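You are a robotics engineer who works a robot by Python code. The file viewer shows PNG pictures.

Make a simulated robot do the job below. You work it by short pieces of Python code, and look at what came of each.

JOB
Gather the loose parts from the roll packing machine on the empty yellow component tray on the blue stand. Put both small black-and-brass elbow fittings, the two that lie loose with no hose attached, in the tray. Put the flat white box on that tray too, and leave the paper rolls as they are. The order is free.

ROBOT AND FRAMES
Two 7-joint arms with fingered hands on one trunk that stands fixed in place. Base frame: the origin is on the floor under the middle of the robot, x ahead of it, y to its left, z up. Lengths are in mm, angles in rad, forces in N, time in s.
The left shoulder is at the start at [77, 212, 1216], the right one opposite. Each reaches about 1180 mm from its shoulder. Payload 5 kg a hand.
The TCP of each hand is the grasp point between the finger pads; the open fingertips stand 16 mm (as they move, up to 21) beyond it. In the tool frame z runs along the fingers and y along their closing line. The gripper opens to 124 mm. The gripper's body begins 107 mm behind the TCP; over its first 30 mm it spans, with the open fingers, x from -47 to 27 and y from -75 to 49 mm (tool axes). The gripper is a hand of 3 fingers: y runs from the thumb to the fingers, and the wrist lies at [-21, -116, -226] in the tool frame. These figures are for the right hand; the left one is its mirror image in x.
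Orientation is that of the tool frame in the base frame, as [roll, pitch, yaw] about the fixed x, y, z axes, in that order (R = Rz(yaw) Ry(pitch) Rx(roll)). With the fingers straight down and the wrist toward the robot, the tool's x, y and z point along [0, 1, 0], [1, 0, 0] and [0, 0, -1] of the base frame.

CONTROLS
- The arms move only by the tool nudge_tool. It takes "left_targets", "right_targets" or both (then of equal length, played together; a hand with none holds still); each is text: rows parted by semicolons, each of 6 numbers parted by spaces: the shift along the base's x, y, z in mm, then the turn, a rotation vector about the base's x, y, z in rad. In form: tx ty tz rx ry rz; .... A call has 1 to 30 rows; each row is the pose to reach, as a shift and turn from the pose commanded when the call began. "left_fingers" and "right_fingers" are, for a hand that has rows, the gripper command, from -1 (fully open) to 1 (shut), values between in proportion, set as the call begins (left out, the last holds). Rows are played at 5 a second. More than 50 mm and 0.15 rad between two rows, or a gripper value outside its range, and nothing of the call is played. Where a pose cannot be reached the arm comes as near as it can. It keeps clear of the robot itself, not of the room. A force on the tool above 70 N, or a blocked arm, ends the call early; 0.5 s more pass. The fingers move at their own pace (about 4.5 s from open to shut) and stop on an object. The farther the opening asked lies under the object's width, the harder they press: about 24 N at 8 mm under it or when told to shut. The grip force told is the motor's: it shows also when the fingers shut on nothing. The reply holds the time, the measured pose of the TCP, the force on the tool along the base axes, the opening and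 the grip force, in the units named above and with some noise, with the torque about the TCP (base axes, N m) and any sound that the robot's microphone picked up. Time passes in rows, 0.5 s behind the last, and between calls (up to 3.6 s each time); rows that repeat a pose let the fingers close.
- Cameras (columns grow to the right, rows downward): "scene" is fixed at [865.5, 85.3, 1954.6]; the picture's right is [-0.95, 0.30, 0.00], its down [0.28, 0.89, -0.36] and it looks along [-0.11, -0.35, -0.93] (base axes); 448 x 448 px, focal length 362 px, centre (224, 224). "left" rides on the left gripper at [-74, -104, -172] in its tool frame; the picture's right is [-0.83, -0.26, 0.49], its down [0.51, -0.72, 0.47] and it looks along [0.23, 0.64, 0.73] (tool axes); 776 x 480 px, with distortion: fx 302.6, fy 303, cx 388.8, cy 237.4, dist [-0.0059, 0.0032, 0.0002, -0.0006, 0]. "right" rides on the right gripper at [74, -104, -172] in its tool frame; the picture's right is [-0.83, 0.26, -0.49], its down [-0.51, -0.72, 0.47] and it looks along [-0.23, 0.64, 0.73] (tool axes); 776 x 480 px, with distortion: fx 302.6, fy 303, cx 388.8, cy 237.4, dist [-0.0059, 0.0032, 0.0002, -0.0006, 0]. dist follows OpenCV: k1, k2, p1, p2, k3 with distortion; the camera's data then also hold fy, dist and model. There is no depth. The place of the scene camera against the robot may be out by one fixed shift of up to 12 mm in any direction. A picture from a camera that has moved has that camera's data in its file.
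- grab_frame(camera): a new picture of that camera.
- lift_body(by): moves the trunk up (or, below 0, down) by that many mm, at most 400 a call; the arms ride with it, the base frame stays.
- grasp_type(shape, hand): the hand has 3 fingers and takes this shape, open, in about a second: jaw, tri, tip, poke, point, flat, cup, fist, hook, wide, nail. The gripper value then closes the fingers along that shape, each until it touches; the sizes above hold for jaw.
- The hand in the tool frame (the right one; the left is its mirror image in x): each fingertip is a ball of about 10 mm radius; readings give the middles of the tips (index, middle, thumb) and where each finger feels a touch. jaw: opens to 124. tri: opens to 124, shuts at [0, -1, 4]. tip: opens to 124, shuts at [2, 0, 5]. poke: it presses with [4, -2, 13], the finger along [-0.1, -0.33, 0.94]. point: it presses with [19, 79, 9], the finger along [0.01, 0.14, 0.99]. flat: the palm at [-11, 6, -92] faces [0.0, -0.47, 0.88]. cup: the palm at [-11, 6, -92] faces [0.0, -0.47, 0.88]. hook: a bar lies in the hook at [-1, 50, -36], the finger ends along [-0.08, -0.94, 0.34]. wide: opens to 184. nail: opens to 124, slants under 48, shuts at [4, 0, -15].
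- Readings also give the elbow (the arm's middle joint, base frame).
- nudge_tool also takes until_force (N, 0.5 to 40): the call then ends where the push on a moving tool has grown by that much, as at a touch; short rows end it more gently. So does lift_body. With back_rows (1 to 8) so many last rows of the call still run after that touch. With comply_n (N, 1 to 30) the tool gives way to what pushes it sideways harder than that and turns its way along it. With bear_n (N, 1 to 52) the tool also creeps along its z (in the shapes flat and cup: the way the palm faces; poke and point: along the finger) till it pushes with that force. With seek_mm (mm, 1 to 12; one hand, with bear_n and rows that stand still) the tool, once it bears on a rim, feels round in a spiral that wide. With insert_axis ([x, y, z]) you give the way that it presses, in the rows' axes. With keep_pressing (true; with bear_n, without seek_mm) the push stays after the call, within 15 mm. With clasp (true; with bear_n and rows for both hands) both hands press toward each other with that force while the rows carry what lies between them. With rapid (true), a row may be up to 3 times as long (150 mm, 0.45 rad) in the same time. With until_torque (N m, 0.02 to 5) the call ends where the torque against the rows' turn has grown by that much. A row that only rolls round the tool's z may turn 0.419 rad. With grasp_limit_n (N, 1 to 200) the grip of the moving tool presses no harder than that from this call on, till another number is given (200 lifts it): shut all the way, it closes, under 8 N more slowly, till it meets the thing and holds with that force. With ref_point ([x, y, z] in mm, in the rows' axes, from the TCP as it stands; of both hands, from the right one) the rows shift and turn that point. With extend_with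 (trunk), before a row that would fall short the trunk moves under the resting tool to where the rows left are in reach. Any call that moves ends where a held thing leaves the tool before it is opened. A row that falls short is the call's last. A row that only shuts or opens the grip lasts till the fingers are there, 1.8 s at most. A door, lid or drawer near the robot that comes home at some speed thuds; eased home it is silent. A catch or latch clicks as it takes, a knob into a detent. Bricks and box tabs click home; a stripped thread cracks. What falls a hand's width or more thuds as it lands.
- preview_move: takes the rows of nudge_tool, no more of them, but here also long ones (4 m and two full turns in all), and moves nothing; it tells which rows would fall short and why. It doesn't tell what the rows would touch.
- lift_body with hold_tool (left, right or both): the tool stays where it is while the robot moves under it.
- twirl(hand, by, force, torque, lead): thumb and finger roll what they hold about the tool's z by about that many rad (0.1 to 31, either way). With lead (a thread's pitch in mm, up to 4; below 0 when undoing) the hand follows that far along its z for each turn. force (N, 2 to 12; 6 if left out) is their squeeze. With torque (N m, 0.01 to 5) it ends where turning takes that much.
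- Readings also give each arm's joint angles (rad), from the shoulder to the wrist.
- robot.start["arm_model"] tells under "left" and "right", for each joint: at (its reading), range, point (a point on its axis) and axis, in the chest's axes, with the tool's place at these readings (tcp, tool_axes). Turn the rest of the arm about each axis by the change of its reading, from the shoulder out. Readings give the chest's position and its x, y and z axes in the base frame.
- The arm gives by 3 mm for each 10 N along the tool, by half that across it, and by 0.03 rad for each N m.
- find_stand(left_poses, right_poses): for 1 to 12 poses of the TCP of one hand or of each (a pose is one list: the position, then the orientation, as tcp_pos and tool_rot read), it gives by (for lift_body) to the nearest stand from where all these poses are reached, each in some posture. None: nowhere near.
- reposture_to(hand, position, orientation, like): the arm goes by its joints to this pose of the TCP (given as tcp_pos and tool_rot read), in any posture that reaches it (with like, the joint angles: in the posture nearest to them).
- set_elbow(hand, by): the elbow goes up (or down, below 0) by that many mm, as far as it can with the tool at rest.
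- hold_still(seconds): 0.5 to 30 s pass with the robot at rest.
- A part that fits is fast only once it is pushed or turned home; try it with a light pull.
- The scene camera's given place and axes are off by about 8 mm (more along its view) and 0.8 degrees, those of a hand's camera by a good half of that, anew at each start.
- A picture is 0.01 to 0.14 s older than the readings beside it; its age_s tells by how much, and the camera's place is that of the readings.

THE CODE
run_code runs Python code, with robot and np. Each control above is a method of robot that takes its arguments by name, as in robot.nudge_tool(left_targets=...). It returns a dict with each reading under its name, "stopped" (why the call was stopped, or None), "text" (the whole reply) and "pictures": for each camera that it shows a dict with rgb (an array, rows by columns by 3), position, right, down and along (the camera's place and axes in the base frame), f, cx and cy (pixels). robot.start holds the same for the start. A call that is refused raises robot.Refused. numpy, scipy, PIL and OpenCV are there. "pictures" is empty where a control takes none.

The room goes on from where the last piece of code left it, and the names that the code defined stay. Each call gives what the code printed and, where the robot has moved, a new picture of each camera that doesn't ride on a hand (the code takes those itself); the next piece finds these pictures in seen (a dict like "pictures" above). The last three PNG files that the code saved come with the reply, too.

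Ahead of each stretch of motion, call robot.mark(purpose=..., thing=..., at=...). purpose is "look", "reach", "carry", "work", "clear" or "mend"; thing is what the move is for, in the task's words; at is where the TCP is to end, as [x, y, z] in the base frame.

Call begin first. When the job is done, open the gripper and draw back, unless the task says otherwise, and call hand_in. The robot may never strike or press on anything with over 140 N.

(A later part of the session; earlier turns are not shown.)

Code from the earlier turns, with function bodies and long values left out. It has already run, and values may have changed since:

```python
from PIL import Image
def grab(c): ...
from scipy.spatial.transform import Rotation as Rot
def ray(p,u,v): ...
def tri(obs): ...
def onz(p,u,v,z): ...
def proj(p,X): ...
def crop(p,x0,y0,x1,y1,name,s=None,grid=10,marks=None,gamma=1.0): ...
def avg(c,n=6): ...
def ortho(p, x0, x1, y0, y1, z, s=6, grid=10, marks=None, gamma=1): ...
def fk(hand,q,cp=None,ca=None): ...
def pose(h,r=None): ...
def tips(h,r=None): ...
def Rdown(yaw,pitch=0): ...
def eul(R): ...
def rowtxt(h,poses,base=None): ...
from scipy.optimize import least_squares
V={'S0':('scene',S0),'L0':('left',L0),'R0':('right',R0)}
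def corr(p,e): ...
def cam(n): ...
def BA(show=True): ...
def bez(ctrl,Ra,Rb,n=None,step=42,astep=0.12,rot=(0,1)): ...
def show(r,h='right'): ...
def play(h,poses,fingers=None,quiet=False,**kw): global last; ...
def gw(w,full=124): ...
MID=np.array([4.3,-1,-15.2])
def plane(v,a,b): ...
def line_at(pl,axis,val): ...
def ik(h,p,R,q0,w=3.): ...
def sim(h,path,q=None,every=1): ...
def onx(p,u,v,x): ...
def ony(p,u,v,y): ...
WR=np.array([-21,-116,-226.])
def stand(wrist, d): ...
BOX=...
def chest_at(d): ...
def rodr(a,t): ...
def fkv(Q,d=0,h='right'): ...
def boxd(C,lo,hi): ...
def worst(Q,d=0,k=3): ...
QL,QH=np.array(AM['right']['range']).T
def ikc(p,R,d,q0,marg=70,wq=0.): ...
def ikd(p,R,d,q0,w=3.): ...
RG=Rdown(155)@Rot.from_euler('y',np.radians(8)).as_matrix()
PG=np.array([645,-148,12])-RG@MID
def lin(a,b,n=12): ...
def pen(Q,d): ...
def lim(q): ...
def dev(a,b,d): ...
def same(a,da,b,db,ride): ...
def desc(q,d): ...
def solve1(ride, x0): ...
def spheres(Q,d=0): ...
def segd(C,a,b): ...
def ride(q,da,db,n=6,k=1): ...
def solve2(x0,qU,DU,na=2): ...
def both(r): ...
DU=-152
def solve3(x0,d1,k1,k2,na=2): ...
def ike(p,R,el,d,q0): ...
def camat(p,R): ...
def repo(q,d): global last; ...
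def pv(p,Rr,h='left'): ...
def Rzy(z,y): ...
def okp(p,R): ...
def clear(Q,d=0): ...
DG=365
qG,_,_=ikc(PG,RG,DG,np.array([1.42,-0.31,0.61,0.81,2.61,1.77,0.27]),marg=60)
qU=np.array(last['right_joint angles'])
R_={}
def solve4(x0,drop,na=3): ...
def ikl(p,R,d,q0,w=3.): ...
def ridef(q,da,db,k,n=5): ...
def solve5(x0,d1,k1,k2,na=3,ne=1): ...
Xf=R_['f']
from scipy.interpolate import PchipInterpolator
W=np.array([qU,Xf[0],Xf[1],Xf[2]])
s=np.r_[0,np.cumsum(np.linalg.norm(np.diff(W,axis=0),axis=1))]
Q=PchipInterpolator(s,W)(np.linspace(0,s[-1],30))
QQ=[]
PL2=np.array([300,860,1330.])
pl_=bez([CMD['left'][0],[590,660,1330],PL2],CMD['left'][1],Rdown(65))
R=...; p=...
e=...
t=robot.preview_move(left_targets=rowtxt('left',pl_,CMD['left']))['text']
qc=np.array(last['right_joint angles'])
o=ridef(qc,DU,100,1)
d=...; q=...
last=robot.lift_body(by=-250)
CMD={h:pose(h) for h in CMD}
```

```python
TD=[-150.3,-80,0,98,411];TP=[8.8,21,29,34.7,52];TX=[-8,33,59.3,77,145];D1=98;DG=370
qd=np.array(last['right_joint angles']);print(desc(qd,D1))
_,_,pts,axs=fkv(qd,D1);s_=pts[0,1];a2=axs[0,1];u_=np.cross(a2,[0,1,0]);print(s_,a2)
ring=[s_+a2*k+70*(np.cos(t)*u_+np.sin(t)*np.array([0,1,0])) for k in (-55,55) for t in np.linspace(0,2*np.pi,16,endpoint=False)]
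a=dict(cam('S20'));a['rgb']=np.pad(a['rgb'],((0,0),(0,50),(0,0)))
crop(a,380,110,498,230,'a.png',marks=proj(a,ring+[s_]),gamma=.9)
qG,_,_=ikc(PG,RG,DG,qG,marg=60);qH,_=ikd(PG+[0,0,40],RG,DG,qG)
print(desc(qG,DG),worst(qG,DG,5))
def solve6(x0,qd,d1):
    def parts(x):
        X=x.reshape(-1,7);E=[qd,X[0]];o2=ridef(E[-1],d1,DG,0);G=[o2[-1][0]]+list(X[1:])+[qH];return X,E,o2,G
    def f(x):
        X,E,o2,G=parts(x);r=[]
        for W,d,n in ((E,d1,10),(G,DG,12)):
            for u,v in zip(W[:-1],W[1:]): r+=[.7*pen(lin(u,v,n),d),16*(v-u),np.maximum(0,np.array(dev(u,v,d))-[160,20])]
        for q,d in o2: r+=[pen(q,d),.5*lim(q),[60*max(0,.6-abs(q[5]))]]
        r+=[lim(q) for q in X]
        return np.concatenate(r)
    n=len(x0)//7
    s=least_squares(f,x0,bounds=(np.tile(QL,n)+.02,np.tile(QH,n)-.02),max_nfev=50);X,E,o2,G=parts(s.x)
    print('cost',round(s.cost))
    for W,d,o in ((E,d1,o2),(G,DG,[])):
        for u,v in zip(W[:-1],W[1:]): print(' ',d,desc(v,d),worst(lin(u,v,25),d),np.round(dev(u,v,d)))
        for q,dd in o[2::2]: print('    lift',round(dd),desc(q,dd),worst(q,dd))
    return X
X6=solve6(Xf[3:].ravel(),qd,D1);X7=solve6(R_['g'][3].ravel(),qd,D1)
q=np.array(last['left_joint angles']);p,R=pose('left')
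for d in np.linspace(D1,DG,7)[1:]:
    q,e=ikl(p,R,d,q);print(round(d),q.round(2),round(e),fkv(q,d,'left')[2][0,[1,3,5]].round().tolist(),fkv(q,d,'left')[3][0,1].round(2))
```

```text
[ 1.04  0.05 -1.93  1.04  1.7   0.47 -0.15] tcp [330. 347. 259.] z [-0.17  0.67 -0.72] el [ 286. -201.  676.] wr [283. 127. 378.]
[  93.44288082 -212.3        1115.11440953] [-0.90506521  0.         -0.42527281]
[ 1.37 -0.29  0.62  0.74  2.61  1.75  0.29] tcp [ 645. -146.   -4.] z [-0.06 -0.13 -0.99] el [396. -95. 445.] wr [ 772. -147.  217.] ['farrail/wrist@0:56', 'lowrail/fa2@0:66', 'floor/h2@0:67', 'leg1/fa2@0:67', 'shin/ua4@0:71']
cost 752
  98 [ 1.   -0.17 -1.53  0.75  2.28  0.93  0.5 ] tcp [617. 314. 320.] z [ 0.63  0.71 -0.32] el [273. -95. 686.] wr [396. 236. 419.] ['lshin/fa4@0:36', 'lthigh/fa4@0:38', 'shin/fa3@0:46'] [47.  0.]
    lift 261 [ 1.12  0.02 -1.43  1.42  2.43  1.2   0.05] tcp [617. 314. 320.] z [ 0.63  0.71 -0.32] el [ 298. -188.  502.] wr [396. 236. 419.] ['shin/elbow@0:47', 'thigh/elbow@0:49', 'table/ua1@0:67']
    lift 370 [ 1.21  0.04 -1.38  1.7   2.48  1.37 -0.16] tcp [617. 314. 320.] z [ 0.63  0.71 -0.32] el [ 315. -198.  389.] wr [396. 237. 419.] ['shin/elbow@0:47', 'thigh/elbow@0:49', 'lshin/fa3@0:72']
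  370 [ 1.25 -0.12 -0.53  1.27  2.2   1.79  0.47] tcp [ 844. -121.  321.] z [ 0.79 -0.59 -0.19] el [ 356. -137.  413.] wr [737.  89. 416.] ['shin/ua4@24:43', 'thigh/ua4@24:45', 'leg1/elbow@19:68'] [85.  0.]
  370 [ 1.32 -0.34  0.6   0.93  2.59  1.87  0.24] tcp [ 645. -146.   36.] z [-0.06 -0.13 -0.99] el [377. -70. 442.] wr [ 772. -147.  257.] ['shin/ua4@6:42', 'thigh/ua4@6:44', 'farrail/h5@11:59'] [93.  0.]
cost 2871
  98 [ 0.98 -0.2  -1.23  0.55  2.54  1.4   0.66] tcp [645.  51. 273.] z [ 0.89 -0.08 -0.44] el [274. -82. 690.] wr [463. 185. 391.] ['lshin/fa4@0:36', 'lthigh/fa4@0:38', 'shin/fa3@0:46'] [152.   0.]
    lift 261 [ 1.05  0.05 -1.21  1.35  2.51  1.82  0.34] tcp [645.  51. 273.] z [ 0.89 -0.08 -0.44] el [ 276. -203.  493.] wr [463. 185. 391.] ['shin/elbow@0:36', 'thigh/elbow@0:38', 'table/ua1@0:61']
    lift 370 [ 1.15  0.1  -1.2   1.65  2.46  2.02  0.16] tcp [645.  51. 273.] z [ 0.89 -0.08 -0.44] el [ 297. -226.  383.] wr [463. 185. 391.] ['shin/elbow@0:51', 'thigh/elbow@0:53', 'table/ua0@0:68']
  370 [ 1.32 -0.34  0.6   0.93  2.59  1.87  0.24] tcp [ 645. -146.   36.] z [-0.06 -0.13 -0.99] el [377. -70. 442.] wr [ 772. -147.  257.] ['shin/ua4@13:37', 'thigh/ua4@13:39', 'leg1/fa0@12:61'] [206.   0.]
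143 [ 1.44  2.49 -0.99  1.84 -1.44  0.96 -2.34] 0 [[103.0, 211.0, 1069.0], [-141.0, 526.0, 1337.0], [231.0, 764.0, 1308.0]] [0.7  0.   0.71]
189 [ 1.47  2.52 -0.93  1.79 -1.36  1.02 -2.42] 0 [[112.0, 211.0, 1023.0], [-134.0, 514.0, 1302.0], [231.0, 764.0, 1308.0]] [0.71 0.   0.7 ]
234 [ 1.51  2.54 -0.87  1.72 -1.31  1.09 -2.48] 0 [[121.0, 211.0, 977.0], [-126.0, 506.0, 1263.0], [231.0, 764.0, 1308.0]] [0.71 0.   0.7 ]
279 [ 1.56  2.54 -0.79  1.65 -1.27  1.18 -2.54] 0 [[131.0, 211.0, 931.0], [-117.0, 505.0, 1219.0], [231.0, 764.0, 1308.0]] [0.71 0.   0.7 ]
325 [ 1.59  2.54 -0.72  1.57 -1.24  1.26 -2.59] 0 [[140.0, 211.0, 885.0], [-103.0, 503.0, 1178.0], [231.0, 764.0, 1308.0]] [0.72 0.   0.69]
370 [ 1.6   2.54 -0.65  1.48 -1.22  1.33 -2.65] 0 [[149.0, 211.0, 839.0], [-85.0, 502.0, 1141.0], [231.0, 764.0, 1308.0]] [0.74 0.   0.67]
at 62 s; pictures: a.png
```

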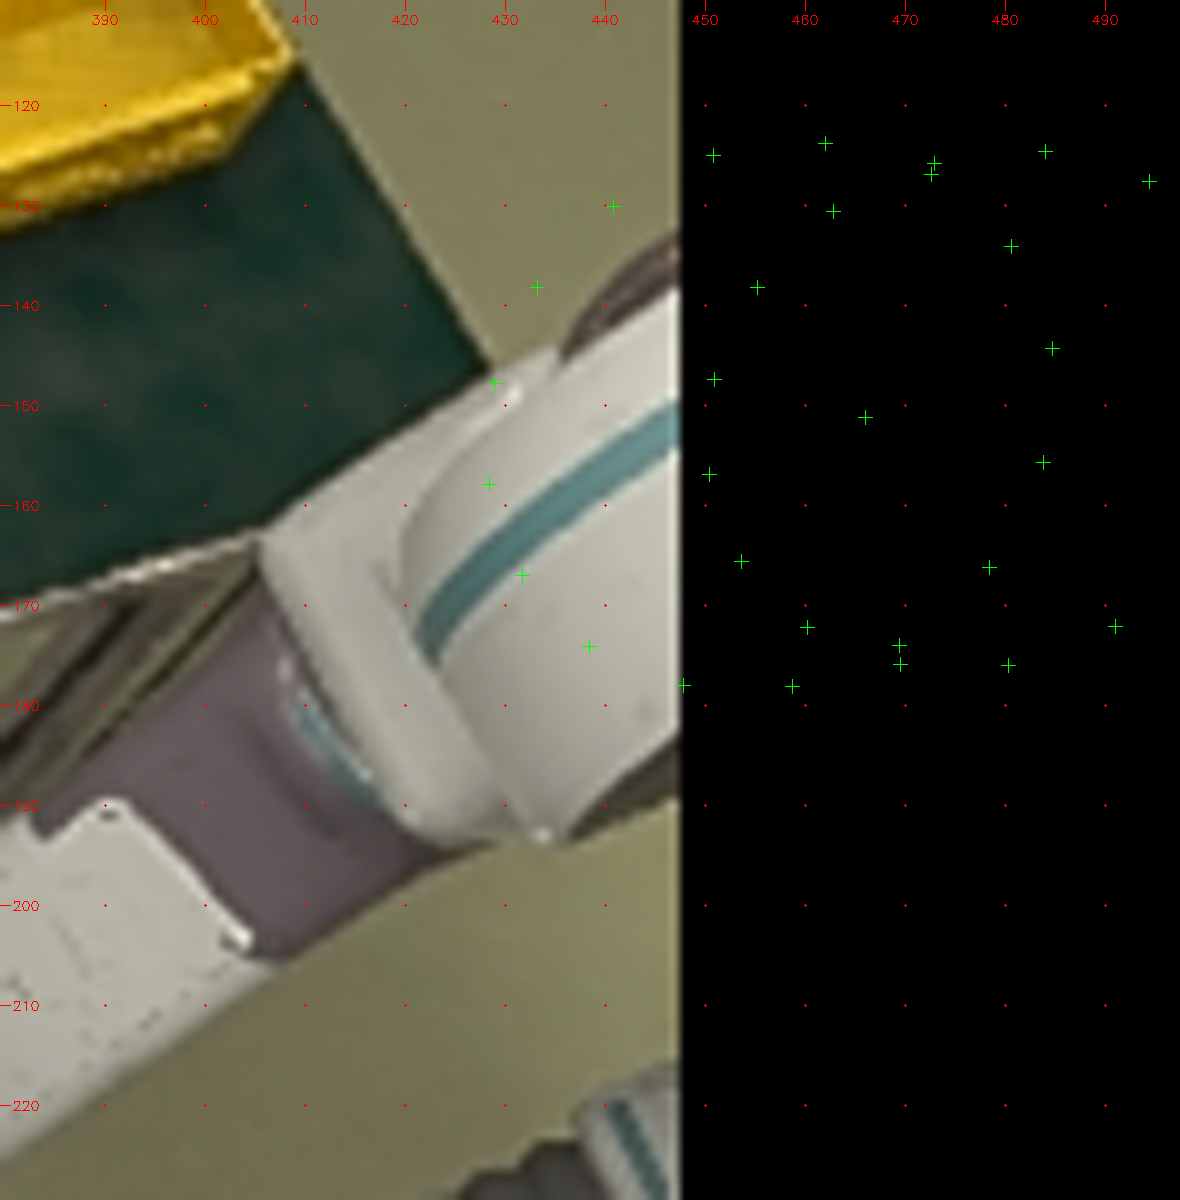

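```python
repo(X6[0],D1)
assert last['stopped'] is None
qe=np.array(last['right_joint angles']);o=ridef(qe,D1,DG,0)
for q,d in o: print(round(d),desc(q,d),worst(q,d))
assert min(clear(q,d).min() for q,d in o)>20
last=robot.lift_body(by=-160,hold_tool='both');both(last)
CMD={h:pose(h) for h in CMD}
V['R21']=('right',avg('right',4));V['S21']=('scene',avg('scene',4))
crop(cam('R21'),0,0,776,480,'a.png',s=2,grid=50,gamma=.7)
crop(cam('S21'),260,100,448,448,'b.png',s=4,grid=20,gamma=.8)
```

```text
t 63.2 stopped None
   right_tcp_pos: [618.1, 313.0, 320.6]
   right_tool_rot: [-2.267, -1.053, -0.094]
   right_ft_force: [0.7, -0.4, 0.4]
   right_ft_torque: [0.06, 0.01, -0.01]
   right_gripper_width: 0.3
   right_finger_force: 3.3
   right_shape: nail
   right_fingertips: [[6.4, 5.9, -14.1], [-12.7, -3.6, -64.5], [2.1, -9.8, -16.4]]
   right_joint angles: [0.956, -0.171, -1.426, 0.759, 2.183, 0.888, 0.466]
   right_elbow: [259.4, -95.3, 679.3]
   chest position: [77.0, 0.2, 1126.3]
152 [ 0.97 -0.08 -1.38  1.04  2.26  0.97  0.26] tcp [617. 312. 321.] z [ 0.62  0.71 -0.32] el [ 259. -141.  611.] wr [396. 233. 418.] ['shin/elbow@0:67', 'thigh/elbow@0:69', 'lshin/fa3@0:70']
207 [ 1.   -0.02 -1.34  1.25  2.31  1.05  0.11] tcp [618. 312. 321.] z [ 0.63  0.71 -0.32] el [ 261. -167.  550.] wr [396. 234. 418.] ['shin/elbow@0:33', 'thigh/elbow@0:35', 'lshin/fa3@0:61']
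261 [ 1.04  0.01 -1.32  1.42  2.36  1.13 -0.02] tcp [618. 312. 321.] z [ 0.63  0.71 -0.32] el [ 264. -183.  491.] wr [396. 234. 418.] ['shin/elbow@0:14', 'thigh/elbow@0:16', 'lshin/fa3@0:58']
316 [ 1.07  0.03 -1.3   1.57  2.39  1.21 -0.13] tcp [618. 312. 321.] z [ 0.63  0.71 -0.32] el [ 269. -190.  433.] wr [396. 234. 418.] ['shin/elbow@0:7', 'thigh/elbow@0:9', 'lshin/fa3@0:57']
370 [ 1.11  0.03 -1.28  1.7   2.41  1.29 -0.24] tcp [618. 312. 321.] z [ 0.63  0.71 -0.32] el [ 274. -190.  377.] wr [396. 234. 418.] ['shin/elbow@0:12', 'thigh/elbow@0:14', 'lshin/fa3@0:56']
Traceback (most recent call last):
  File "code65", line 6, in <module>
    assert min(clear(q,d).min() for q,d in o)>20
           ^^^^^^^^^^^^^^^^^^^^^^^^^^^^^^^^^^^^^
AssertionError
at 63 s; pictures: scene
```

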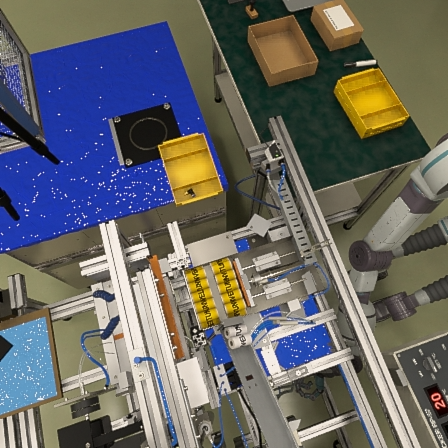

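```python
last=robot.lift_body(by=-110,hold_tool='both');both(last)
CMD={h:pose(h) for h in CMD}
def addchest():
    global TD,TP,TX
    cp=last['chest position'];d=1224.5-cp[2];th=np.degrees(np.arcsin(last['chest axes'][2][0]))
    K=[(a,b,c) for a,b,c in zip(TD,TP,TX) if a<d-20]+[(d,th,cp[0])]
    (a0,b0,c0),(a1,b1,c1)=K[-2:];k=(430-a1)/(a1-a0);K.append((430,b1+(b1-b0)*k,c1+(c1-c0)*k))
    TD,TP,TX=[list(v) for v in zip(*K)];print(np.round(K,1).tolist());return d
D2=addchest()
V['R21']=('right',avg('right',4));V['S21']=('scene',avg('scene',4))
crop(cam('R21'),0,0,776,480,'a.png',s=2,grid=50,gamma=.7)
crop(cam('S21'),260,100,448,448,'b.png',s=4,grid=20,gamma=.8)
```

```text
t 65.4 stopped None
   left_tcp_pos [298.8, 861.0, 1083.2]
   left_tool_rot [3.137, 0.0, 2.706]
   left_joint angles [1.484, 2.534, -0.908, 1.77, -1.333, 1.038, -2.445]
   left_elbow [-132.7, 508.8, 1290.4]
   right_tcp_pos [617.1, 314.3, 321.7]
   right_tool_rot [-2.267, -1.052, -0.097]
   right_ft_force [1.2, 0.0, -0.1]
   right_gripper_width 0.3
   right_joint angles [0.998, -0.023, -1.36, 1.248, 2.318, 1.066, 0.117]
   right_elbow [265.2, -165.1, 551.2]
   trunk travel left (down, up) [-195.0, 368.0]
   chest position [103.6, 0.6, 1018.7]
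   chest axes [[0.764, 0.0, -0.6452], [0.0, 1.0, 0.0], [0.6452, 0.0, 0.764]]
[[-150.3, 8.8, -8.0], [-80.0, 21.0, 33.0], [0.0, 29.0, 59.3], [98.0, 34.7, 77.0], [205.8, 40.2, 103.6], [430.0, 51.6, 158.9]]
at 65 s; pictures: scene, a.png, b.png
```

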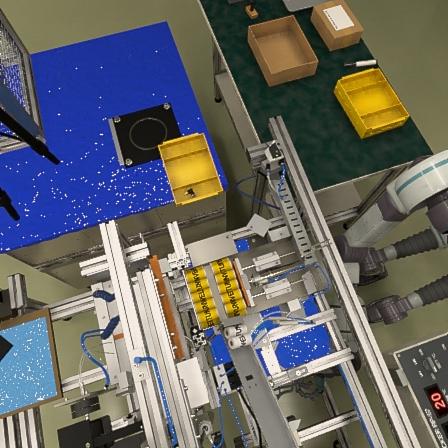

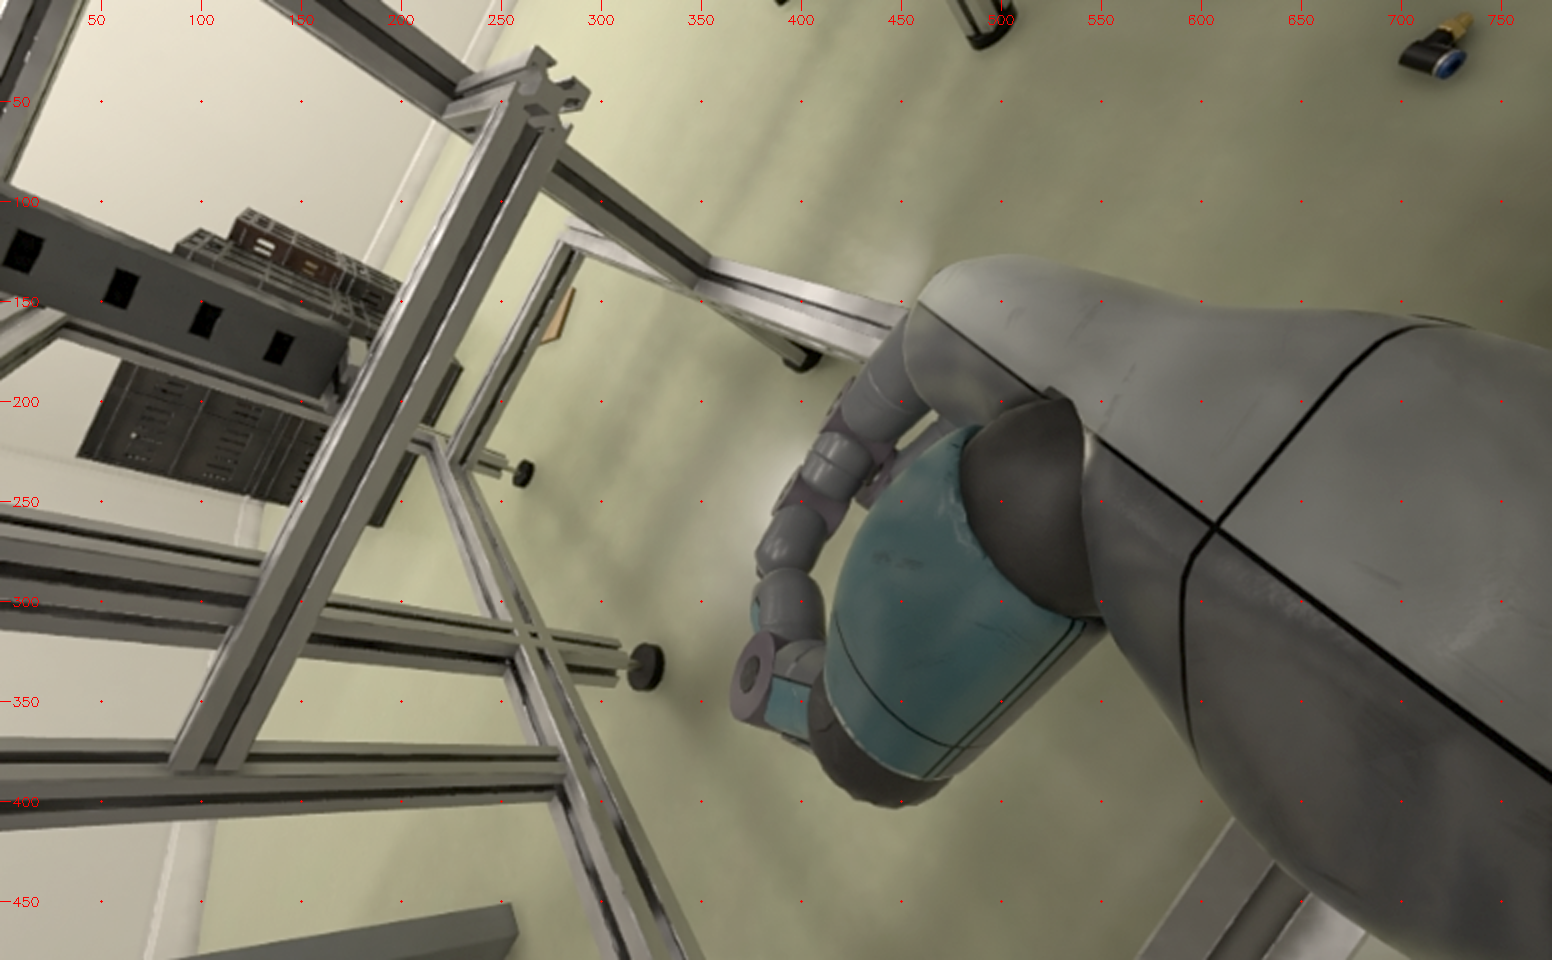

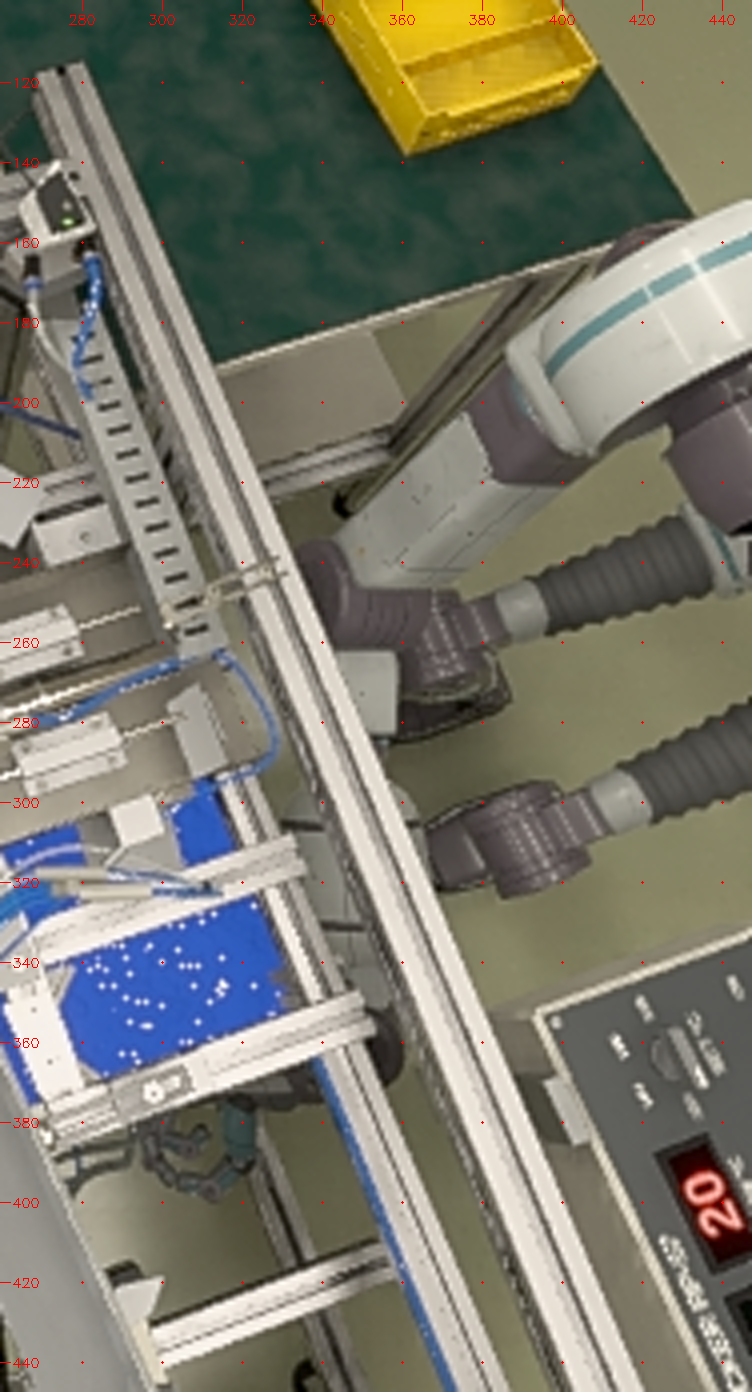

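```python
R=cam('R21');S=cam('S21')
print('rail',line_at([plane('R21',(104,384),(268,62)),plane('L17',(515,336),(542,322))],1,300),line_at([plane('R21',(104,384),(268,62)),plane('R20',(500,38),(760,3))],1,300))
for x in (820,860,900): print('end',onx(R,270,45,x),'root',onx(R,104,384,x),'post foot',onx(R,280,382,x),'duct',onx(R,170,175,x))
print('post at cross',onz(R,352,137,200),'far post',onz(R,280,382,200))
print('fitting',tri([(R,724,31),(cam('R16'),119,322.5)]),tri([(R,728,13),(cam('R16'),126.7,329)]))
_,_,pts,axs=fkv(np.array(last['right_joint angles']),D2);s_=pts[0,1]
for uv in [(396,190),(406,212)]:
    o,d=ray(S,*uv);n=np.array([d[2],0,-d[0]]);n/=np.linalg.norm(n);t=(s_-o)[[0,2]]@d[[0,2]]/(d[0]**2+d[2]**2);print('cover r',(s_-o)@n,(o+t*d).round())
print('knee L',onz(S,394,311,450),onz(S,381,308,480))
crop(S,380,140,448,240,'a.png',gamma=.9,marks=proj(S,[s_+[90*np.cos(t),y,90*np.sin(t)] for t in np.linspace(-1.2,1.6,10) for y in (-15,50)]))
```

```text
rail (array([854.2, 300. , 394.1]), array([-0., -0.])) (array([831.9, 300. , 398.4]), array([-0., -0.]))
end [820.  188.8 405.7] root [820.  566.1 400.3] post foot [820.  565.6 200.2] duct [820.  336.  428.9]
end [860.  179.9 398.4] root [860.  602.8 392.4] post foot [860.  602.2 168.1] duct [860.  344.8 424.4]
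end [900.  171.  391.1] root [900.  639.4 384.5] post foot [900.  638.8 136. ] duct [900.  353.7 420. ]
post at cross [987.5 187.3 200. ] far post [820.2 565.8 200. ]
fitting (array([ 634. , -143.5,    6.6]), [0.6, 0.6]) (array([ 643.2, -168.8,    6.7]), [2.3, 2.3])
cover r 114.04428077415513 [ 215. -221.  944.]
cover r 119.60313693065807 [ 220. -146.  941.]
knee L [162.2 115.3 450. ] [219.9  87.8 480. ]
at 65 s; pictures: a.png
```

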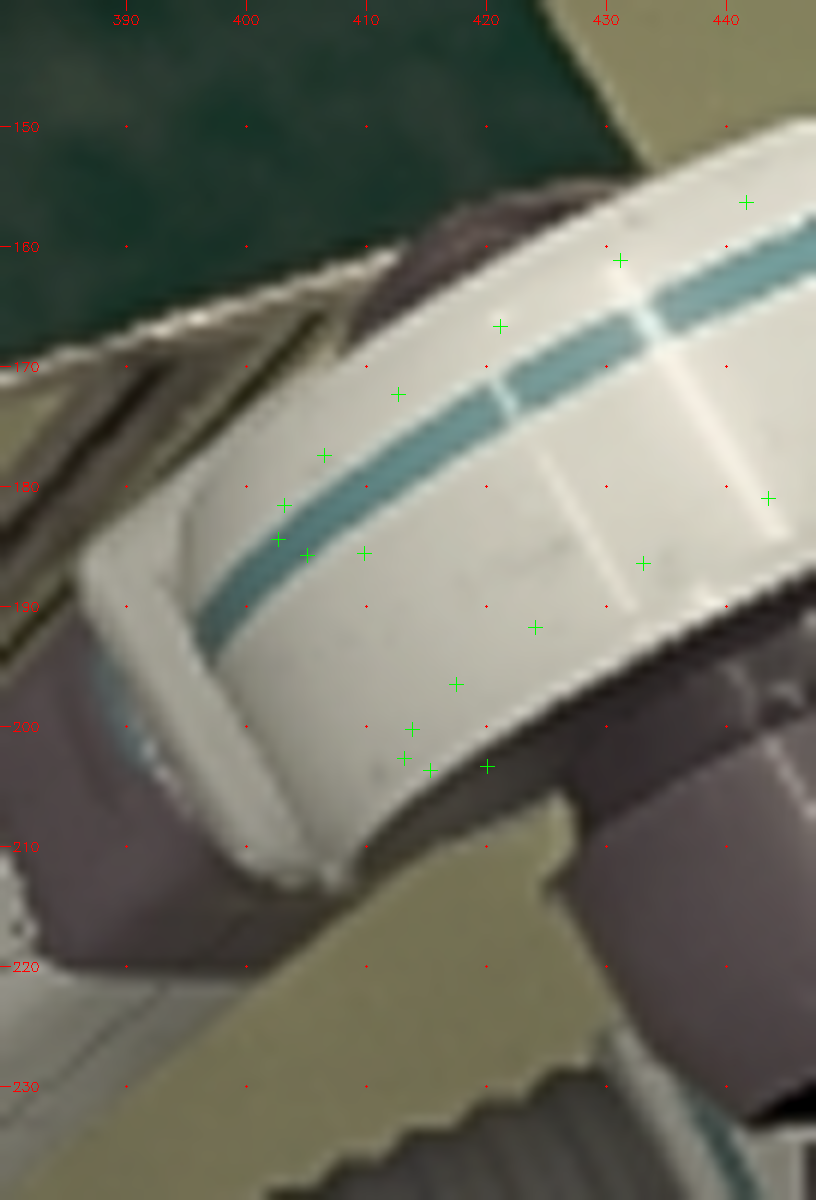

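```python
def chestcam(v,d):
    c=dict(cam(v));cp,ax=chest_at(d);c['position']=ax@(c['position']-cp)
    for k in ('right','down','along'): c[k]=ax@c[k]
    return c
A_=chestcam('S20',98);B_=chestcam('S21',D2)
print('corner in chest frame',tri([(A_,434,193),(B_,407,212.5)]),'stripe end',tri([(A_,422.5,174),(B_,396.7,192.7)]))
def fitarc(oa,ob):
    def f(x):
        r=[]
        for c,uvs in ((A_,oa),(B_,ob)):
            for uv in uvs:
                t=np.linspace(-.5,2.8,400);P_=np.c_[x[0]+x[3]*np.cos(t),np.full(400,x[1]),x[2]+x[3]*np.sin(t)];r.append(np.linalg.norm(proj(c,P_)-uv,axis=1).min())
        return np.r_[r,(x[0]-20)/8,(x[2])/20]
    s=least_squares(f,[20,-190,0,110],diff_step=1e-2,x_scale=10);print(s.x.round(1),s.fun.round(1))
fitarc([(422.5,174),(425,168),(432,162),(440,156.5),(447,152)],[(396.5,192),(401,185),(411,178),(421.5,172),(433.5,166),(447,160)])
fitarc([(436.5,192),(441,187),(447,182.5)],[(409.5,210.5),(414,204.5),(423,199),(433,193.5),(447,187)])
BOX['farrail']=([830,165,372],[880,600,420]);BOX['post']=([960,150,0],[1010,200,900]);BOX['cross']=([500,148,150],[1000,195,205])
BN=list(BOX);BL=np.array([BOX[k][0] for k in BN],float);BH=np.array([BOX[k][1] for k in BN],float);ON=BN+['torso','thigh','shin','head','lthigh','lshin']
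MARG=np.array([70]*len(BN)+[45]*6);MARG[BN.index('unknown')]=20
for d in (280,295,310):
  print('d',d,'shoulder',fkv(qG,d)[2][0,1].round())
  for yaw,ty,tx,q0 in ((155,0,0,qG),(155,-8,0,qG),(155,-5,-6,qG),(-116,0,0,[1.2,-.2,0,.7,2.7,1.6,-1]),(-116,10,0,[1.2,-.2,0,.7,2.7,1.6,-1])):
    Rr=Rdown(yaw)@Rot.from_euler('yx',np.radians([ty,tx])).as_matrix()
    q,e,c=ikc(np.array([643,-148,12])-Rr@MID,Rr,d,np.array(q0,float),marg=60);print('  ',yaw,ty,tx,round(e,1),desc(q,d),worst(q,d))
```

```text
corner in chest frame (array([ 136.2, -141.8,   20.4]), [0.4, 0.4]) stripe end (array([ 136. , -210.9,    5. ]), [3.0, 3.0])
[  22.3 -202.9    8.1  117.1] [0.6 0.5 0.  0.5 0.7 0.1 1.3 0.7 0.2 0.3 0.4 0.3 0.4]
[  24.7 -141.2   -0.9  107.2] [ 0.2  0.2  0.   0.1  0.7  0.1  0.1  0.5  0.6 -0. ]
d 280 shoulder [ 136. -212.  931.]
   155 0 0 16.0 [ 1.43 -0.1   0.84  0.16  2.57  1.35  0.28] tcp [ 636. -144.    6.] z [ 0.03 -0.   -1.  ] el [ 451. -192.  569.] wr [ 742. -174.  236.] ['machine/elbow@0:-45', 'leg1/elbow@0:-35', 'lowrail/h3@0:76']
   155 -8 0 8.2 [ 1.43 -0.08  0.96  0.16  2.57  1.34  0.14] tcp [ 641. -142.    2.] z [ 0.07  0.12 -0.99] el [ 448. -205.  566.] wr [ 737. -200.  231.] ['leg1/elbow@0:-45', 'machine/elbow@0:-41', 'floor/h5@0:74']
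   155 -5 -6 28.2 [ 1.44 -0.08  0.93  0.16  2.58  1.41  0.18] tcp [ 629. -142.   14.] z [-0.    0.11 -0.99] el [ 451. -205.  569.] wr [ 742. -198.  235.] ['leg1/elbow@0:-46', 'machine/elbow@0:-45', 'lowrail/h3@0:68']
   -116 0 0 0.0 [ 1.15 -0.16 -0.18  0.55  2.58  1.44 -0.66] tcp [ 639. -147.   -3.] z [-0.  0. -1.] el [ 344. -131.  506.] wr [670. -34. 222.] ['lowrail/fa4@0:36', 'floor/h5@0:68', 'shin/elbow@0:68']
   -116 10 0 0.0 [ 1.08 -0.12 -0.35  0.64  2.6   1.42 -0.48] tcp [ 641. -148.   -4.] z [ 0.16 -0.08 -0.98] el [ 315. -143.  491.] wr [638. -18. 215.] ['lowrail/fa4@0:12', 'shin/elbow@0:39', 'thigh/elbow@0:41']
d 295 shoulder [ 140. -212.  915.]
   155 0 0 5.2 [ 1.46 -0.1   0.84  0.16  2.56  1.38  0.29] tcp [ 641. -144.   -0.] z [ 0.01 -0.   -1.  ] el [ 458. -191.  557.] wr [ 753. -173.  227.] ['leg1/elbow@0:-37', 'machine/elbow@0:-37', 'floor/h5@0:72']
   155 -8 0 0.1 [ 1.41 -0.14  0.94  0.33  2.59  1.44  0.1 ] tcp [ 645. -142.   -2.] z [ 0.06  0.13 -0.99] el [ 437. -173.  540.] wr [ 745. -200.  224.] ['machine/elbow@0:-13', 'leg1/elbow@0:-12', 'floor/h5@0:69']
   155 -5 -6 17.5 [ 1.46 -0.08  0.93  0.16  2.57  1.44  0.19] tcp [ 634. -142.    8.] z [-0.02  0.12 -0.99] el [ 458. -205.  557.] wr [ 753. -199.  226.] ['leg1/elbow@0:-50', 'machine/elbow@0:-37', 'floor/h5@0:75']
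   -116 0 0 0.0 [ 1.11 -0.14 -0.2   0.68  2.6   1.51 -0.69] tcp [ 639. -147.   -3.] z [-0. -0. -1.] el [ 324. -137.  479.] wr [670. -34. 222.] ['lowrail/fa4@0:27', 'shin/elbow@0:42', 'thigh/elbow@0:44']
   -116 10 0 0.0 [ 1.06 -0.09 -0.41  0.76  2.65  1.49 -0.5 ] tcp [ 641. -148.   -4.] z [ 0.16 -0.08 -0.98] el [ 301. -157.  467.] wr [638. -18. 215.] ['lowrail/fa4@0:5', 'shin/elbow@0:24', 'thigh/elbow@0:26']
d 310 shoulder [ 143. -212.  900.]
   155 0 0 0.0 [ 1.4  -0.18  0.81  0.4   2.59  1.51  0.22] tcp [ 644. -144.   -3.] z [ 0. -0. -1.] el [ 433. -150.  523.] wr [ 758. -173.  222.] ['machine/elbow@0:3', 'leg1/elbow@0:9', 'floor/h5@0:68']
   155 -8 0 0.0 [ 1.36 -0.22  0.92  0.54  2.6   1.54  0.04] tcp [ 645. -142.   -2.] z [ 0.06  0.13 -0.99] el [ 417. -134.  514.] wr [ 745. -200.  224.] ['machine/elbow@0:19', 'leg1/fa2@0:30', 'floor/h5@0:69']
   155 -5 -6 6.9 [ 1.48 -0.08  0.94  0.16  2.57  1.48  0.19] tcp [ 639. -142.    1.] z [-0.04  0.12 -0.99] el [ 465. -205.  544.] wr [ 763. -199.  216.] ['leg1/elbow@0:-52', 'machine/elbow@0:-26', 'floor/h5@0:68']
   -116 0 0 0.0 [ 1.08 -0.12 -0.25  0.79  2.64  1.57 -0.71] tcp [ 639. -147.   -3.] z [-0. -0. -1.] el [ 311. -145.  456.] wr [670. -34. 222.] ['lowrail/fa4@0:20', 'shin/elbow@0:25', 'thigh/elbow@0:27']
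   -116 10 0 0.0 [ 1.04 -0.05 -0.46  0.85  2.7   1.55 -0.5 ] tcp [ 641. -148.   -4.] z [ 0.16 -0.08 -0.98] el [ 293. -172.  446.] wr [638. -18. 215.] ['lowrail/fa4@0:0', 'shin/elbow@0:18', 'thigh/elbow@0:20']
at 65 s; pictures: none, as the robot has not moved
```

```python
BOX['lowrail']=([470,-255,155],[512,900,202]);BL=np.array([BOX[k][0] for k in BN],float);BH=np.array([BOX[k][1] for k in BN],float)
for d in (245,255,265,275):
  print('d',d,'shoulder',fkv(qG,d)[2][0,1].round())
  for yaw,ty in ((-116,0),(-116,8),(-116,15),(-116,22)):
    Rr=Rdown(yaw)@Rot.from_euler('yx',np.radians([ty,0])).as_matrix()
    q,e,c=ikc(np.array([648,-162,12])-Rr@MID,Rr,d,np.array([1.2,-.2,-.2,.5,2.6,1.4,-.6]),marg=60);print('  ',yaw,ty,round(e,1),desc(q,d),worst(q,d))
for y in (205,-20):
  for x in range(160,300,15):
    t=robot.find_stand(right_poses=[[x,y,1006]+[float(v) for v in eul(Rzy([-1,.3,0.01],[0,1,0]))]])['text'];print(y,x,t,end='; ')
  print()
Image.fromarray(np.hstack([ortho(cam(v),590,700,-215,-105,7,s=5,gamma=.6) for v in ('R16','R17','R21')])).save('b.png')
```

```text
d 245 shoulder [ 128. -212.  966.]
   -116 0 12.4 [ 1.29 -0.16 -0.17  0.16  2.58  1.22 -0.55] tcp [ 638. -163.    5.] z [ 0.02  0.01 -1.  ] el [ 407. -129.  585.] wr [665. -52. 232.] ['machine/elbow@0:-12', 'leg1/elbow@0:40', 'lowrail/fa4@0:73']
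   -116 8 5.8 [ 1.27 -0.17 -0.28  0.16  2.57  1.18 -0.39] tcp [ 643. -163.    0.] z [ 0.13 -0.05 -0.99] el [ 396. -122.  579.] wr [645. -37. 222.] ['machine/elbow@0:0', 'leg1/elbow@0:52', 'lowrail/fa4@0:56']
   -116 15 3.0 [ 1.24 -0.18 -0.3   0.16  2.46  1.15 -0.25] tcp [ 646. -163.   -2.] z [ 0.24 -0.11 -0.97] el [ 386. -116.  573.] wr [625. -26. 211.] ['machine/elbow@0:10', 'lowrail/fa4@0:41', 'leg1/elbow@0:63']
   -116 22 3.2 [ 1.22 -0.19 -0.4   0.16  2.44  1.13 -0.1 ] tcp [ 648. -164.   -1.] z [ 0.34 -0.16 -0.93] el [ 375. -110.  567.] wr [604. -16. 200.] ['machine/elbow@0:22', 'lowrail/fa5@0:26', 'floor/h2@0:60']
d 255 shoulder [ 130. -212.  956.]
   -116 0 4.7 [ 1.31 -0.17 -0.16  0.16  2.57  1.24 -0.56] tcp [ 641. -162.   -0.] z [ 0.01  0.01 -1.  ] el [ 411. -128.  576.] wr [671. -49. 226.] ['machine/elbow@0:-14', 'leg1/elbow@0:39', 'lowrail/fa4@0:70']
   -116 8 0.0 [ 1.21 -0.16 -0.28  0.3   2.57  1.26 -0.44] tcp [ 646. -162.   -4.] z [ 0.13 -0.06 -0.99] el [ 374. -128.  551.] wr [649. -35. 217.] ['machine/elbow@0:28', 'lowrail/fa4@0:45', 'leg1/elbow@0:61']
   -116 15 0.0 [ 1.16 -0.14 -0.4   0.38  2.57  1.26 -0.32] tcp [ 647. -163.   -4.] z [ 0.23 -0.11 -0.97] el [ 351. -133.  537.] wr [627. -24. 208.] ['lowrail/fa4@0:27', 'machine/elbow@0:55', 'floor/h2@0:63']
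   -116 22 0.0 [ 1.14 -0.13 -0.52  0.38  2.57  1.25 -0.16] tcp [ 649. -164.   -4.] z [ 0.34 -0.16 -0.93] el [ 342. -133.  533.] wr [606. -14. 197.] ['lowrail/fa4@0:13', 'floor/h2@0:57', 'machine/elbow@0:64']
d 265 shoulder [ 133. -212.  946.]
   -116 0 0.0 [ 1.24 -0.16 -0.15  0.33  2.57  1.33 -0.61] tcp [ 644. -161.   -3.] z [ 0.  0. -1.] el [ 383. -132.  544.] wr [675. -48. 222.] ['machine/elbow@0:23', 'leg1/elbow@0:53', 'lowrail/fa4@0:58']
   -116 8 0.0 [ 1.15 -0.14 -0.28  0.48  2.57  1.34 -0.5 ] tcp [ 646. -162.   -4.] z [ 0.13 -0.06 -0.99] el [ 345. -137.  522.] wr [649. -35. 217.] ['lowrail/fa4@0:34', 'floor/h2@0:67', 'machine/elbow@0:67']
   -116 15 0.0 [ 1.11 -0.12 -0.39  0.52  2.57  1.32 -0.36] tcp [ 647. -163.   -4.] z [ 0.23 -0.11 -0.97] el [ 328. -143.  513.] wr [627. -24. 208.] ['lowrail/fa4@0:18', 'shin/elbow@0:59', 'thigh/elbow@0:61']
   -116 22 0.0 [ 1.1  -0.1  -0.52  0.52  2.57  1.31 -0.21] tcp [ 649. -164.   -4.] z [ 0.34 -0.16 -0.93] el [ 321. -147.  509.] wr [606. -14. 197.] ['lowrail/fa4@0:5', 'shin/elbow@0:53', 'thigh/elbow@0:55']
d 275 shoulder [ 135. -212.  936.]
   -116 0 0.0 [ 1.17 -0.15 -0.16  0.49  2.57  1.4  -0.66] tcp [ 644. -161.   -3.] z [-0.  0. -1.] el [ 356. -136.  517.] wr [675. -48. 222.] ['lowrail/fa4@0:48', 'machine/elbow@0:60', 'leg1/fa2@0:68']
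   -116 8 0.0 [ 1.11 -0.13 -0.28  0.59  2.58  1.39 -0.53] tcp [ 646. -162.   -4.] z [ 0.13 -0.06 -0.99] el [ 328. -143.  502.] wr [649. -35. 217.] ['lowrail/fa4@0:27', 'shin/elbow@0:55', 'thigh/elbow@0:57']
   -116 15 0.0 [ 1.08 -0.1  -0.42  0.62  2.59  1.38 -0.39] tcp [ 647. -163.   -4.] z [ 0.23 -0.11 -0.97] el [ 314. -152.  495.] wr [627. -24. 208.] ['lowrail/fa4@0:12', 'shin/elbow@0:42', 'thigh/elbow@0:44']
   -116 22 0.0 [ 1.07 -0.07 -0.55  0.62  2.61  1.36 -0.23] tcp [ 649. -164.   -4.] z [ 0.34 -0.16 -0.93] el [ 309. -160.  491.] wr [606. -14. 197.] ['lowrail/fa4@0:0', 'shin/elbow@0:39', 'thigh/elbow@0:41']
205 160 by: 200.0; 205 175 by: 100.0; 205 190 by: 100.0; 205 205 by: 100.0; 205 220 by: -100.0; 205 235 by: -100.0; 205 250 by: 0.0; 205 265 by: 0.0; 205 280 by: 0.0; 205 295 by: 0.0; 
-20 160 by: 300.0; -20 175 by: 300.0; -20 190 by: 200.0; -20 205 by: 200.0; -20 220 by: 200.0; -20 235 by: 200.0; -20 250 by: 100.0; -20 265 by: 100.0; -20 280 by: 100.0; -20 295 by: 0.0;
at 65 s; pictures: scene, b.png
```

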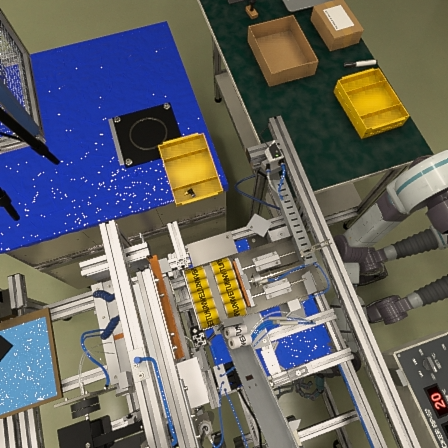

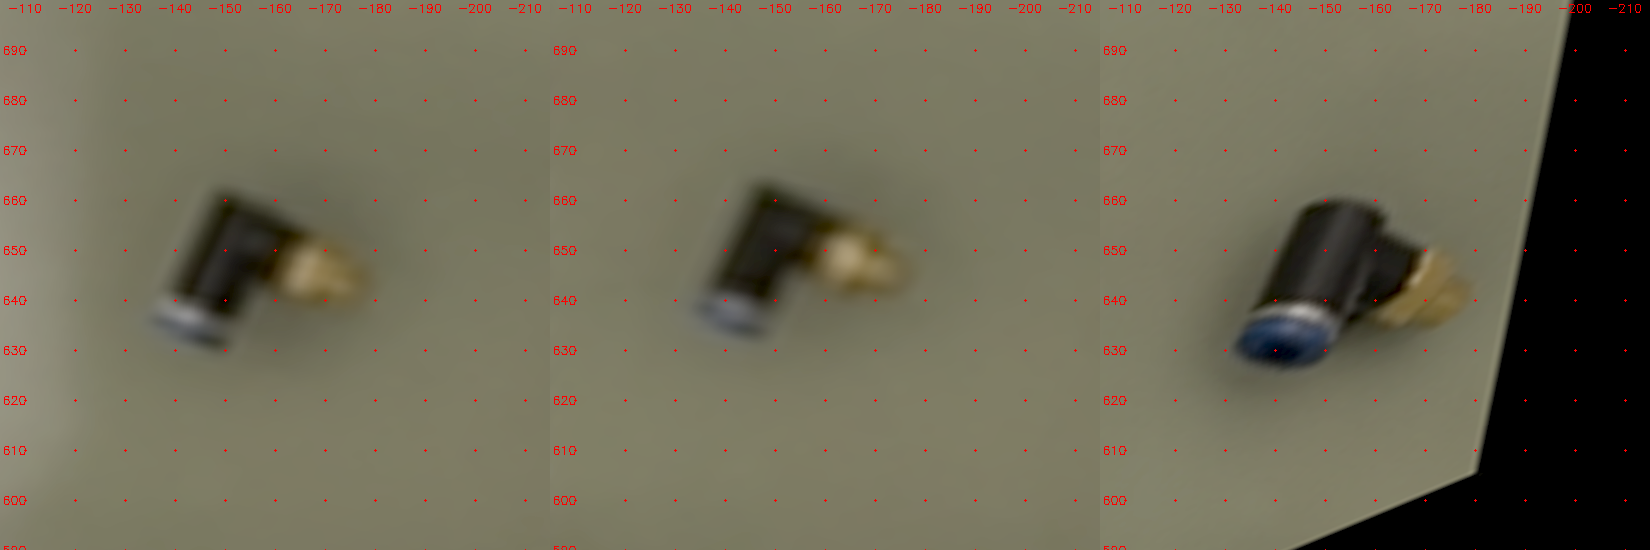

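```python
def inline(w,s):
    dd=np.array(w,float)-s;dd/=np.linalg.norm(dd);Rf=Rot.align_vectors([dd],[Rdown(0)@(-WR/np.linalg.norm(WR))])[0].as_matrix()@Rdown(0);return [float(v) for v in list(np.array(w)-Rf@WR)+list(eul(Rf))]
s_=np.array([119,-212,1006.]);f1=inline(s_+[250,-200,-780],s_);f2=inline(s_+[0,-200,815],s_)
print(robot.find_stand(right_poses=[f1,f2])['text'])
def okp(p,R): return robot.find_stand(right_poses=[f1,f2,[float(v) for v in list(p)+list(eul(R))]])['text']=='by: 0.0'
def bound(y,z,lo=100,hi=330):
    for i in range(6):
        m=(lo+hi)/2
        if okp([m,y,z],Rzy([-1,.05,0.01],[0,1,0])): hi=m
        else: lo=m
    return round(hi)
ys=(0,100,160,205,240,280,320);print('    ',ys)
for z in (1100,1050,1006,970,930,890): print(z,[bound(y,z) for y in ys])
print('knee',[bound(95,z) for z in (520,480,440,400)])
```

```text
by: 0.0
     (0, 100, 160, 205, 240, 280, 320)
1100 [237, 193, 193, 193, 193, 193, 114]
1050 [244, 211, 229, 229, 229, 226, 140]
1006 [244, 222, 237, 237, 237, 233, 143]
970 [240, 219, 233, 237, 233, 226, 122]
930 [229, 204, 219, 219, 219, 208, 104]
890 [215, 168, 183, 183, 179, 165, 104]
knee [168, 201, 211, 211]
at 65 s; pictures: scene
```

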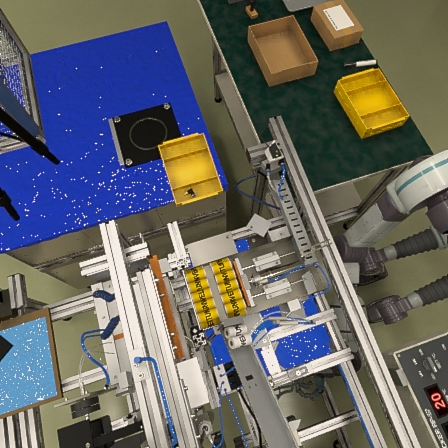

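```python
DG=266
RG=Rdown(-117)@Rot.from_euler('y',np.radians(5)).as_matrix();PG=np.array([647.5,-161,12])-RG@MID
qG,_,_=ikc(PG,RG,DG,np.array([1.18,-.15,-.22,.45,2.57,1.34,-.55]),marg=60);print(desc(qG,DG),worst(qG,DG))
qH,_=ikd(PG+[0,0,45],RG,DG,qG);print(desc(qH,DG),worst(qH,DG))
qH2=ridef(qH,DG,D2,1)[-1][0];print(desc(qH2,D2),worst(qH2,D2))
qe=np.array(last['right_joint angles'])
print('direct',worst(lin(qe,qH2,25),D2,4),np.round(dev(qe,qH2,D2)))
def via(a,b,d,n=1,x0=None,marg=None):
    def f(x):
        W=[a]+list(x.reshape(-1,7))+[b];r=[]
        for u,v in zip(W[:-1],W[1:]): r+=[.7*pen(lin(u,v,14),d),16*(v-u),np.maximum(0,np.array(dev(u,v,d))-[160,20])]
        return np.concatenate(r+[lim(q) for q in W[1:-1]])
    x0=lin(a,b,n+2)[1:-1].ravel() if x0 is None else np.ravel(x0)
    s=least_squares(f,x0,bounds=(np.tile(QL,n)+.02,np.tile(QH,n)-.02),max_nfev=60);W=[a]+list(s.x.reshape(-1,7))+[b]
    print('cost',round(s.cost))
    for u,v in zip(W[:-1],W[1:]): print(' ',round(d),desc(v,d),worst(lin(u,v,25),d),np.round(dev(u,v,d)))
    return W
W8=via(qe,qH2,D2)
def jrows(W,d,n=None):
    W=np.array(W);s=np.r_[0,np.cumsum(np.linalg.norm(np.diff(W,axis=0),axis=1))];F_=PchipInterpolator(s,W)
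    for n in ([n] if n else range(4,60)):
        v=np.minimum(1,np.minimum(np.arange(1,n+1),np.arange(n,0,-1))/3.);u=np.r_[0,np.cumsum(v)/v.sum()]
        p,R,_,_=fkv(F_(u*s[-1]),d)
        if np.linalg.norm(np.diff(p,axis=0),axis=1).max()<46 and max(Rot.from_matrix(R[i+1]@R[i].T).magnitude() for i in range(n))<.14: break
    return list(zip(p[1:],R[1:]))
def simrows(path,d,q):
    QQ=[]
    for p,R in path: q,e=ikd(np.array(p),R,d,q);QQ.append(q)
    print(len(path),'rows ->',desc(q,d),worst(np.array(QQ),d,4));return np.array(QQ)
path=jrows(W8,D2);QQ=simrows(path,D2,qe)
```

```text
[ 1.17 -0.15 -0.22  0.44  2.57  1.35 -0.53] tcp [ 644. -161.   -4.] z [ 0.08 -0.04 -1.  ] el [ 357. -134.  528.] wr [661. -39. 219.] ['lowrail/fa4@0:43', 'machine/elbow@0:53', 'floor/h5@0:68']
[ 1.04 -0.13 -0.23  0.78  2.57  1.52 -0.65] tcp [ 644. -161.   41.] z [ 0.08 -0.04 -1.  ] el [ 301. -145.  501.] wr [661. -39. 264.] ['shin/elbow@0:31', 'thigh/elbow@0:33', 'lowrail/fa4@0:58']
[ 1.03 -0.13 -0.22  0.71  2.58  1.5  -0.64] tcp [ 644. -161.  102.] z [ 0.08 -0.04 -1.  ] el [ 307. -143.  570.] wr [661. -39. 324.] ['leg1/fa2@0:68', 'shin/elbow@0:70', 'thigh/elbow@0:72']
direct ['shin/elbow@0:37', 'thigh/elbow@0:39', 'lshin/fa3@0:62', 'cross/h9@9:63'] [142.   0.]
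cost 186
  206 [ 1.06 -0.   -0.8   0.93  2.42  1.29 -0.26] tcp [803. -55. 228.] z [ 0.7   0.02 -0.71] el [ 311. -184.  567.] wr [630.  57. 377.] ['shin/elbow@0:37', 'thigh/elbow@0:39', 'lshin/fa3@0:62'] [40.  0.]
  206 [ 1.03 -0.13 -0.22  0.71  2.58  1.5  -0.64] tcp [ 644. -161.  102.] z [ 0.08 -0.04 -1.  ] el [ 307. -143.  570.] wr [661. -39. 324.] ['leg1/fa2@24:68', 'machine/fa2@0:69', 'shin/elbow@24:70'] [37.  0.]
25 rows -> [ 1.07 -0.04 -0.48  0.71  2.83  1.54 -0.55] tcp [ 644. -161.  102.] z [ 0.08 -0.04 -1.  ] el [ 319. -175.  571.] wr [661. -39. 324.] ['leg1/fa1@17:16', 'machine/fa0@16:33', 'shin/elbow@0:40', 'thigh/elbow@0:42']
at 65 s; pictures: none, as the robot has not moved
```

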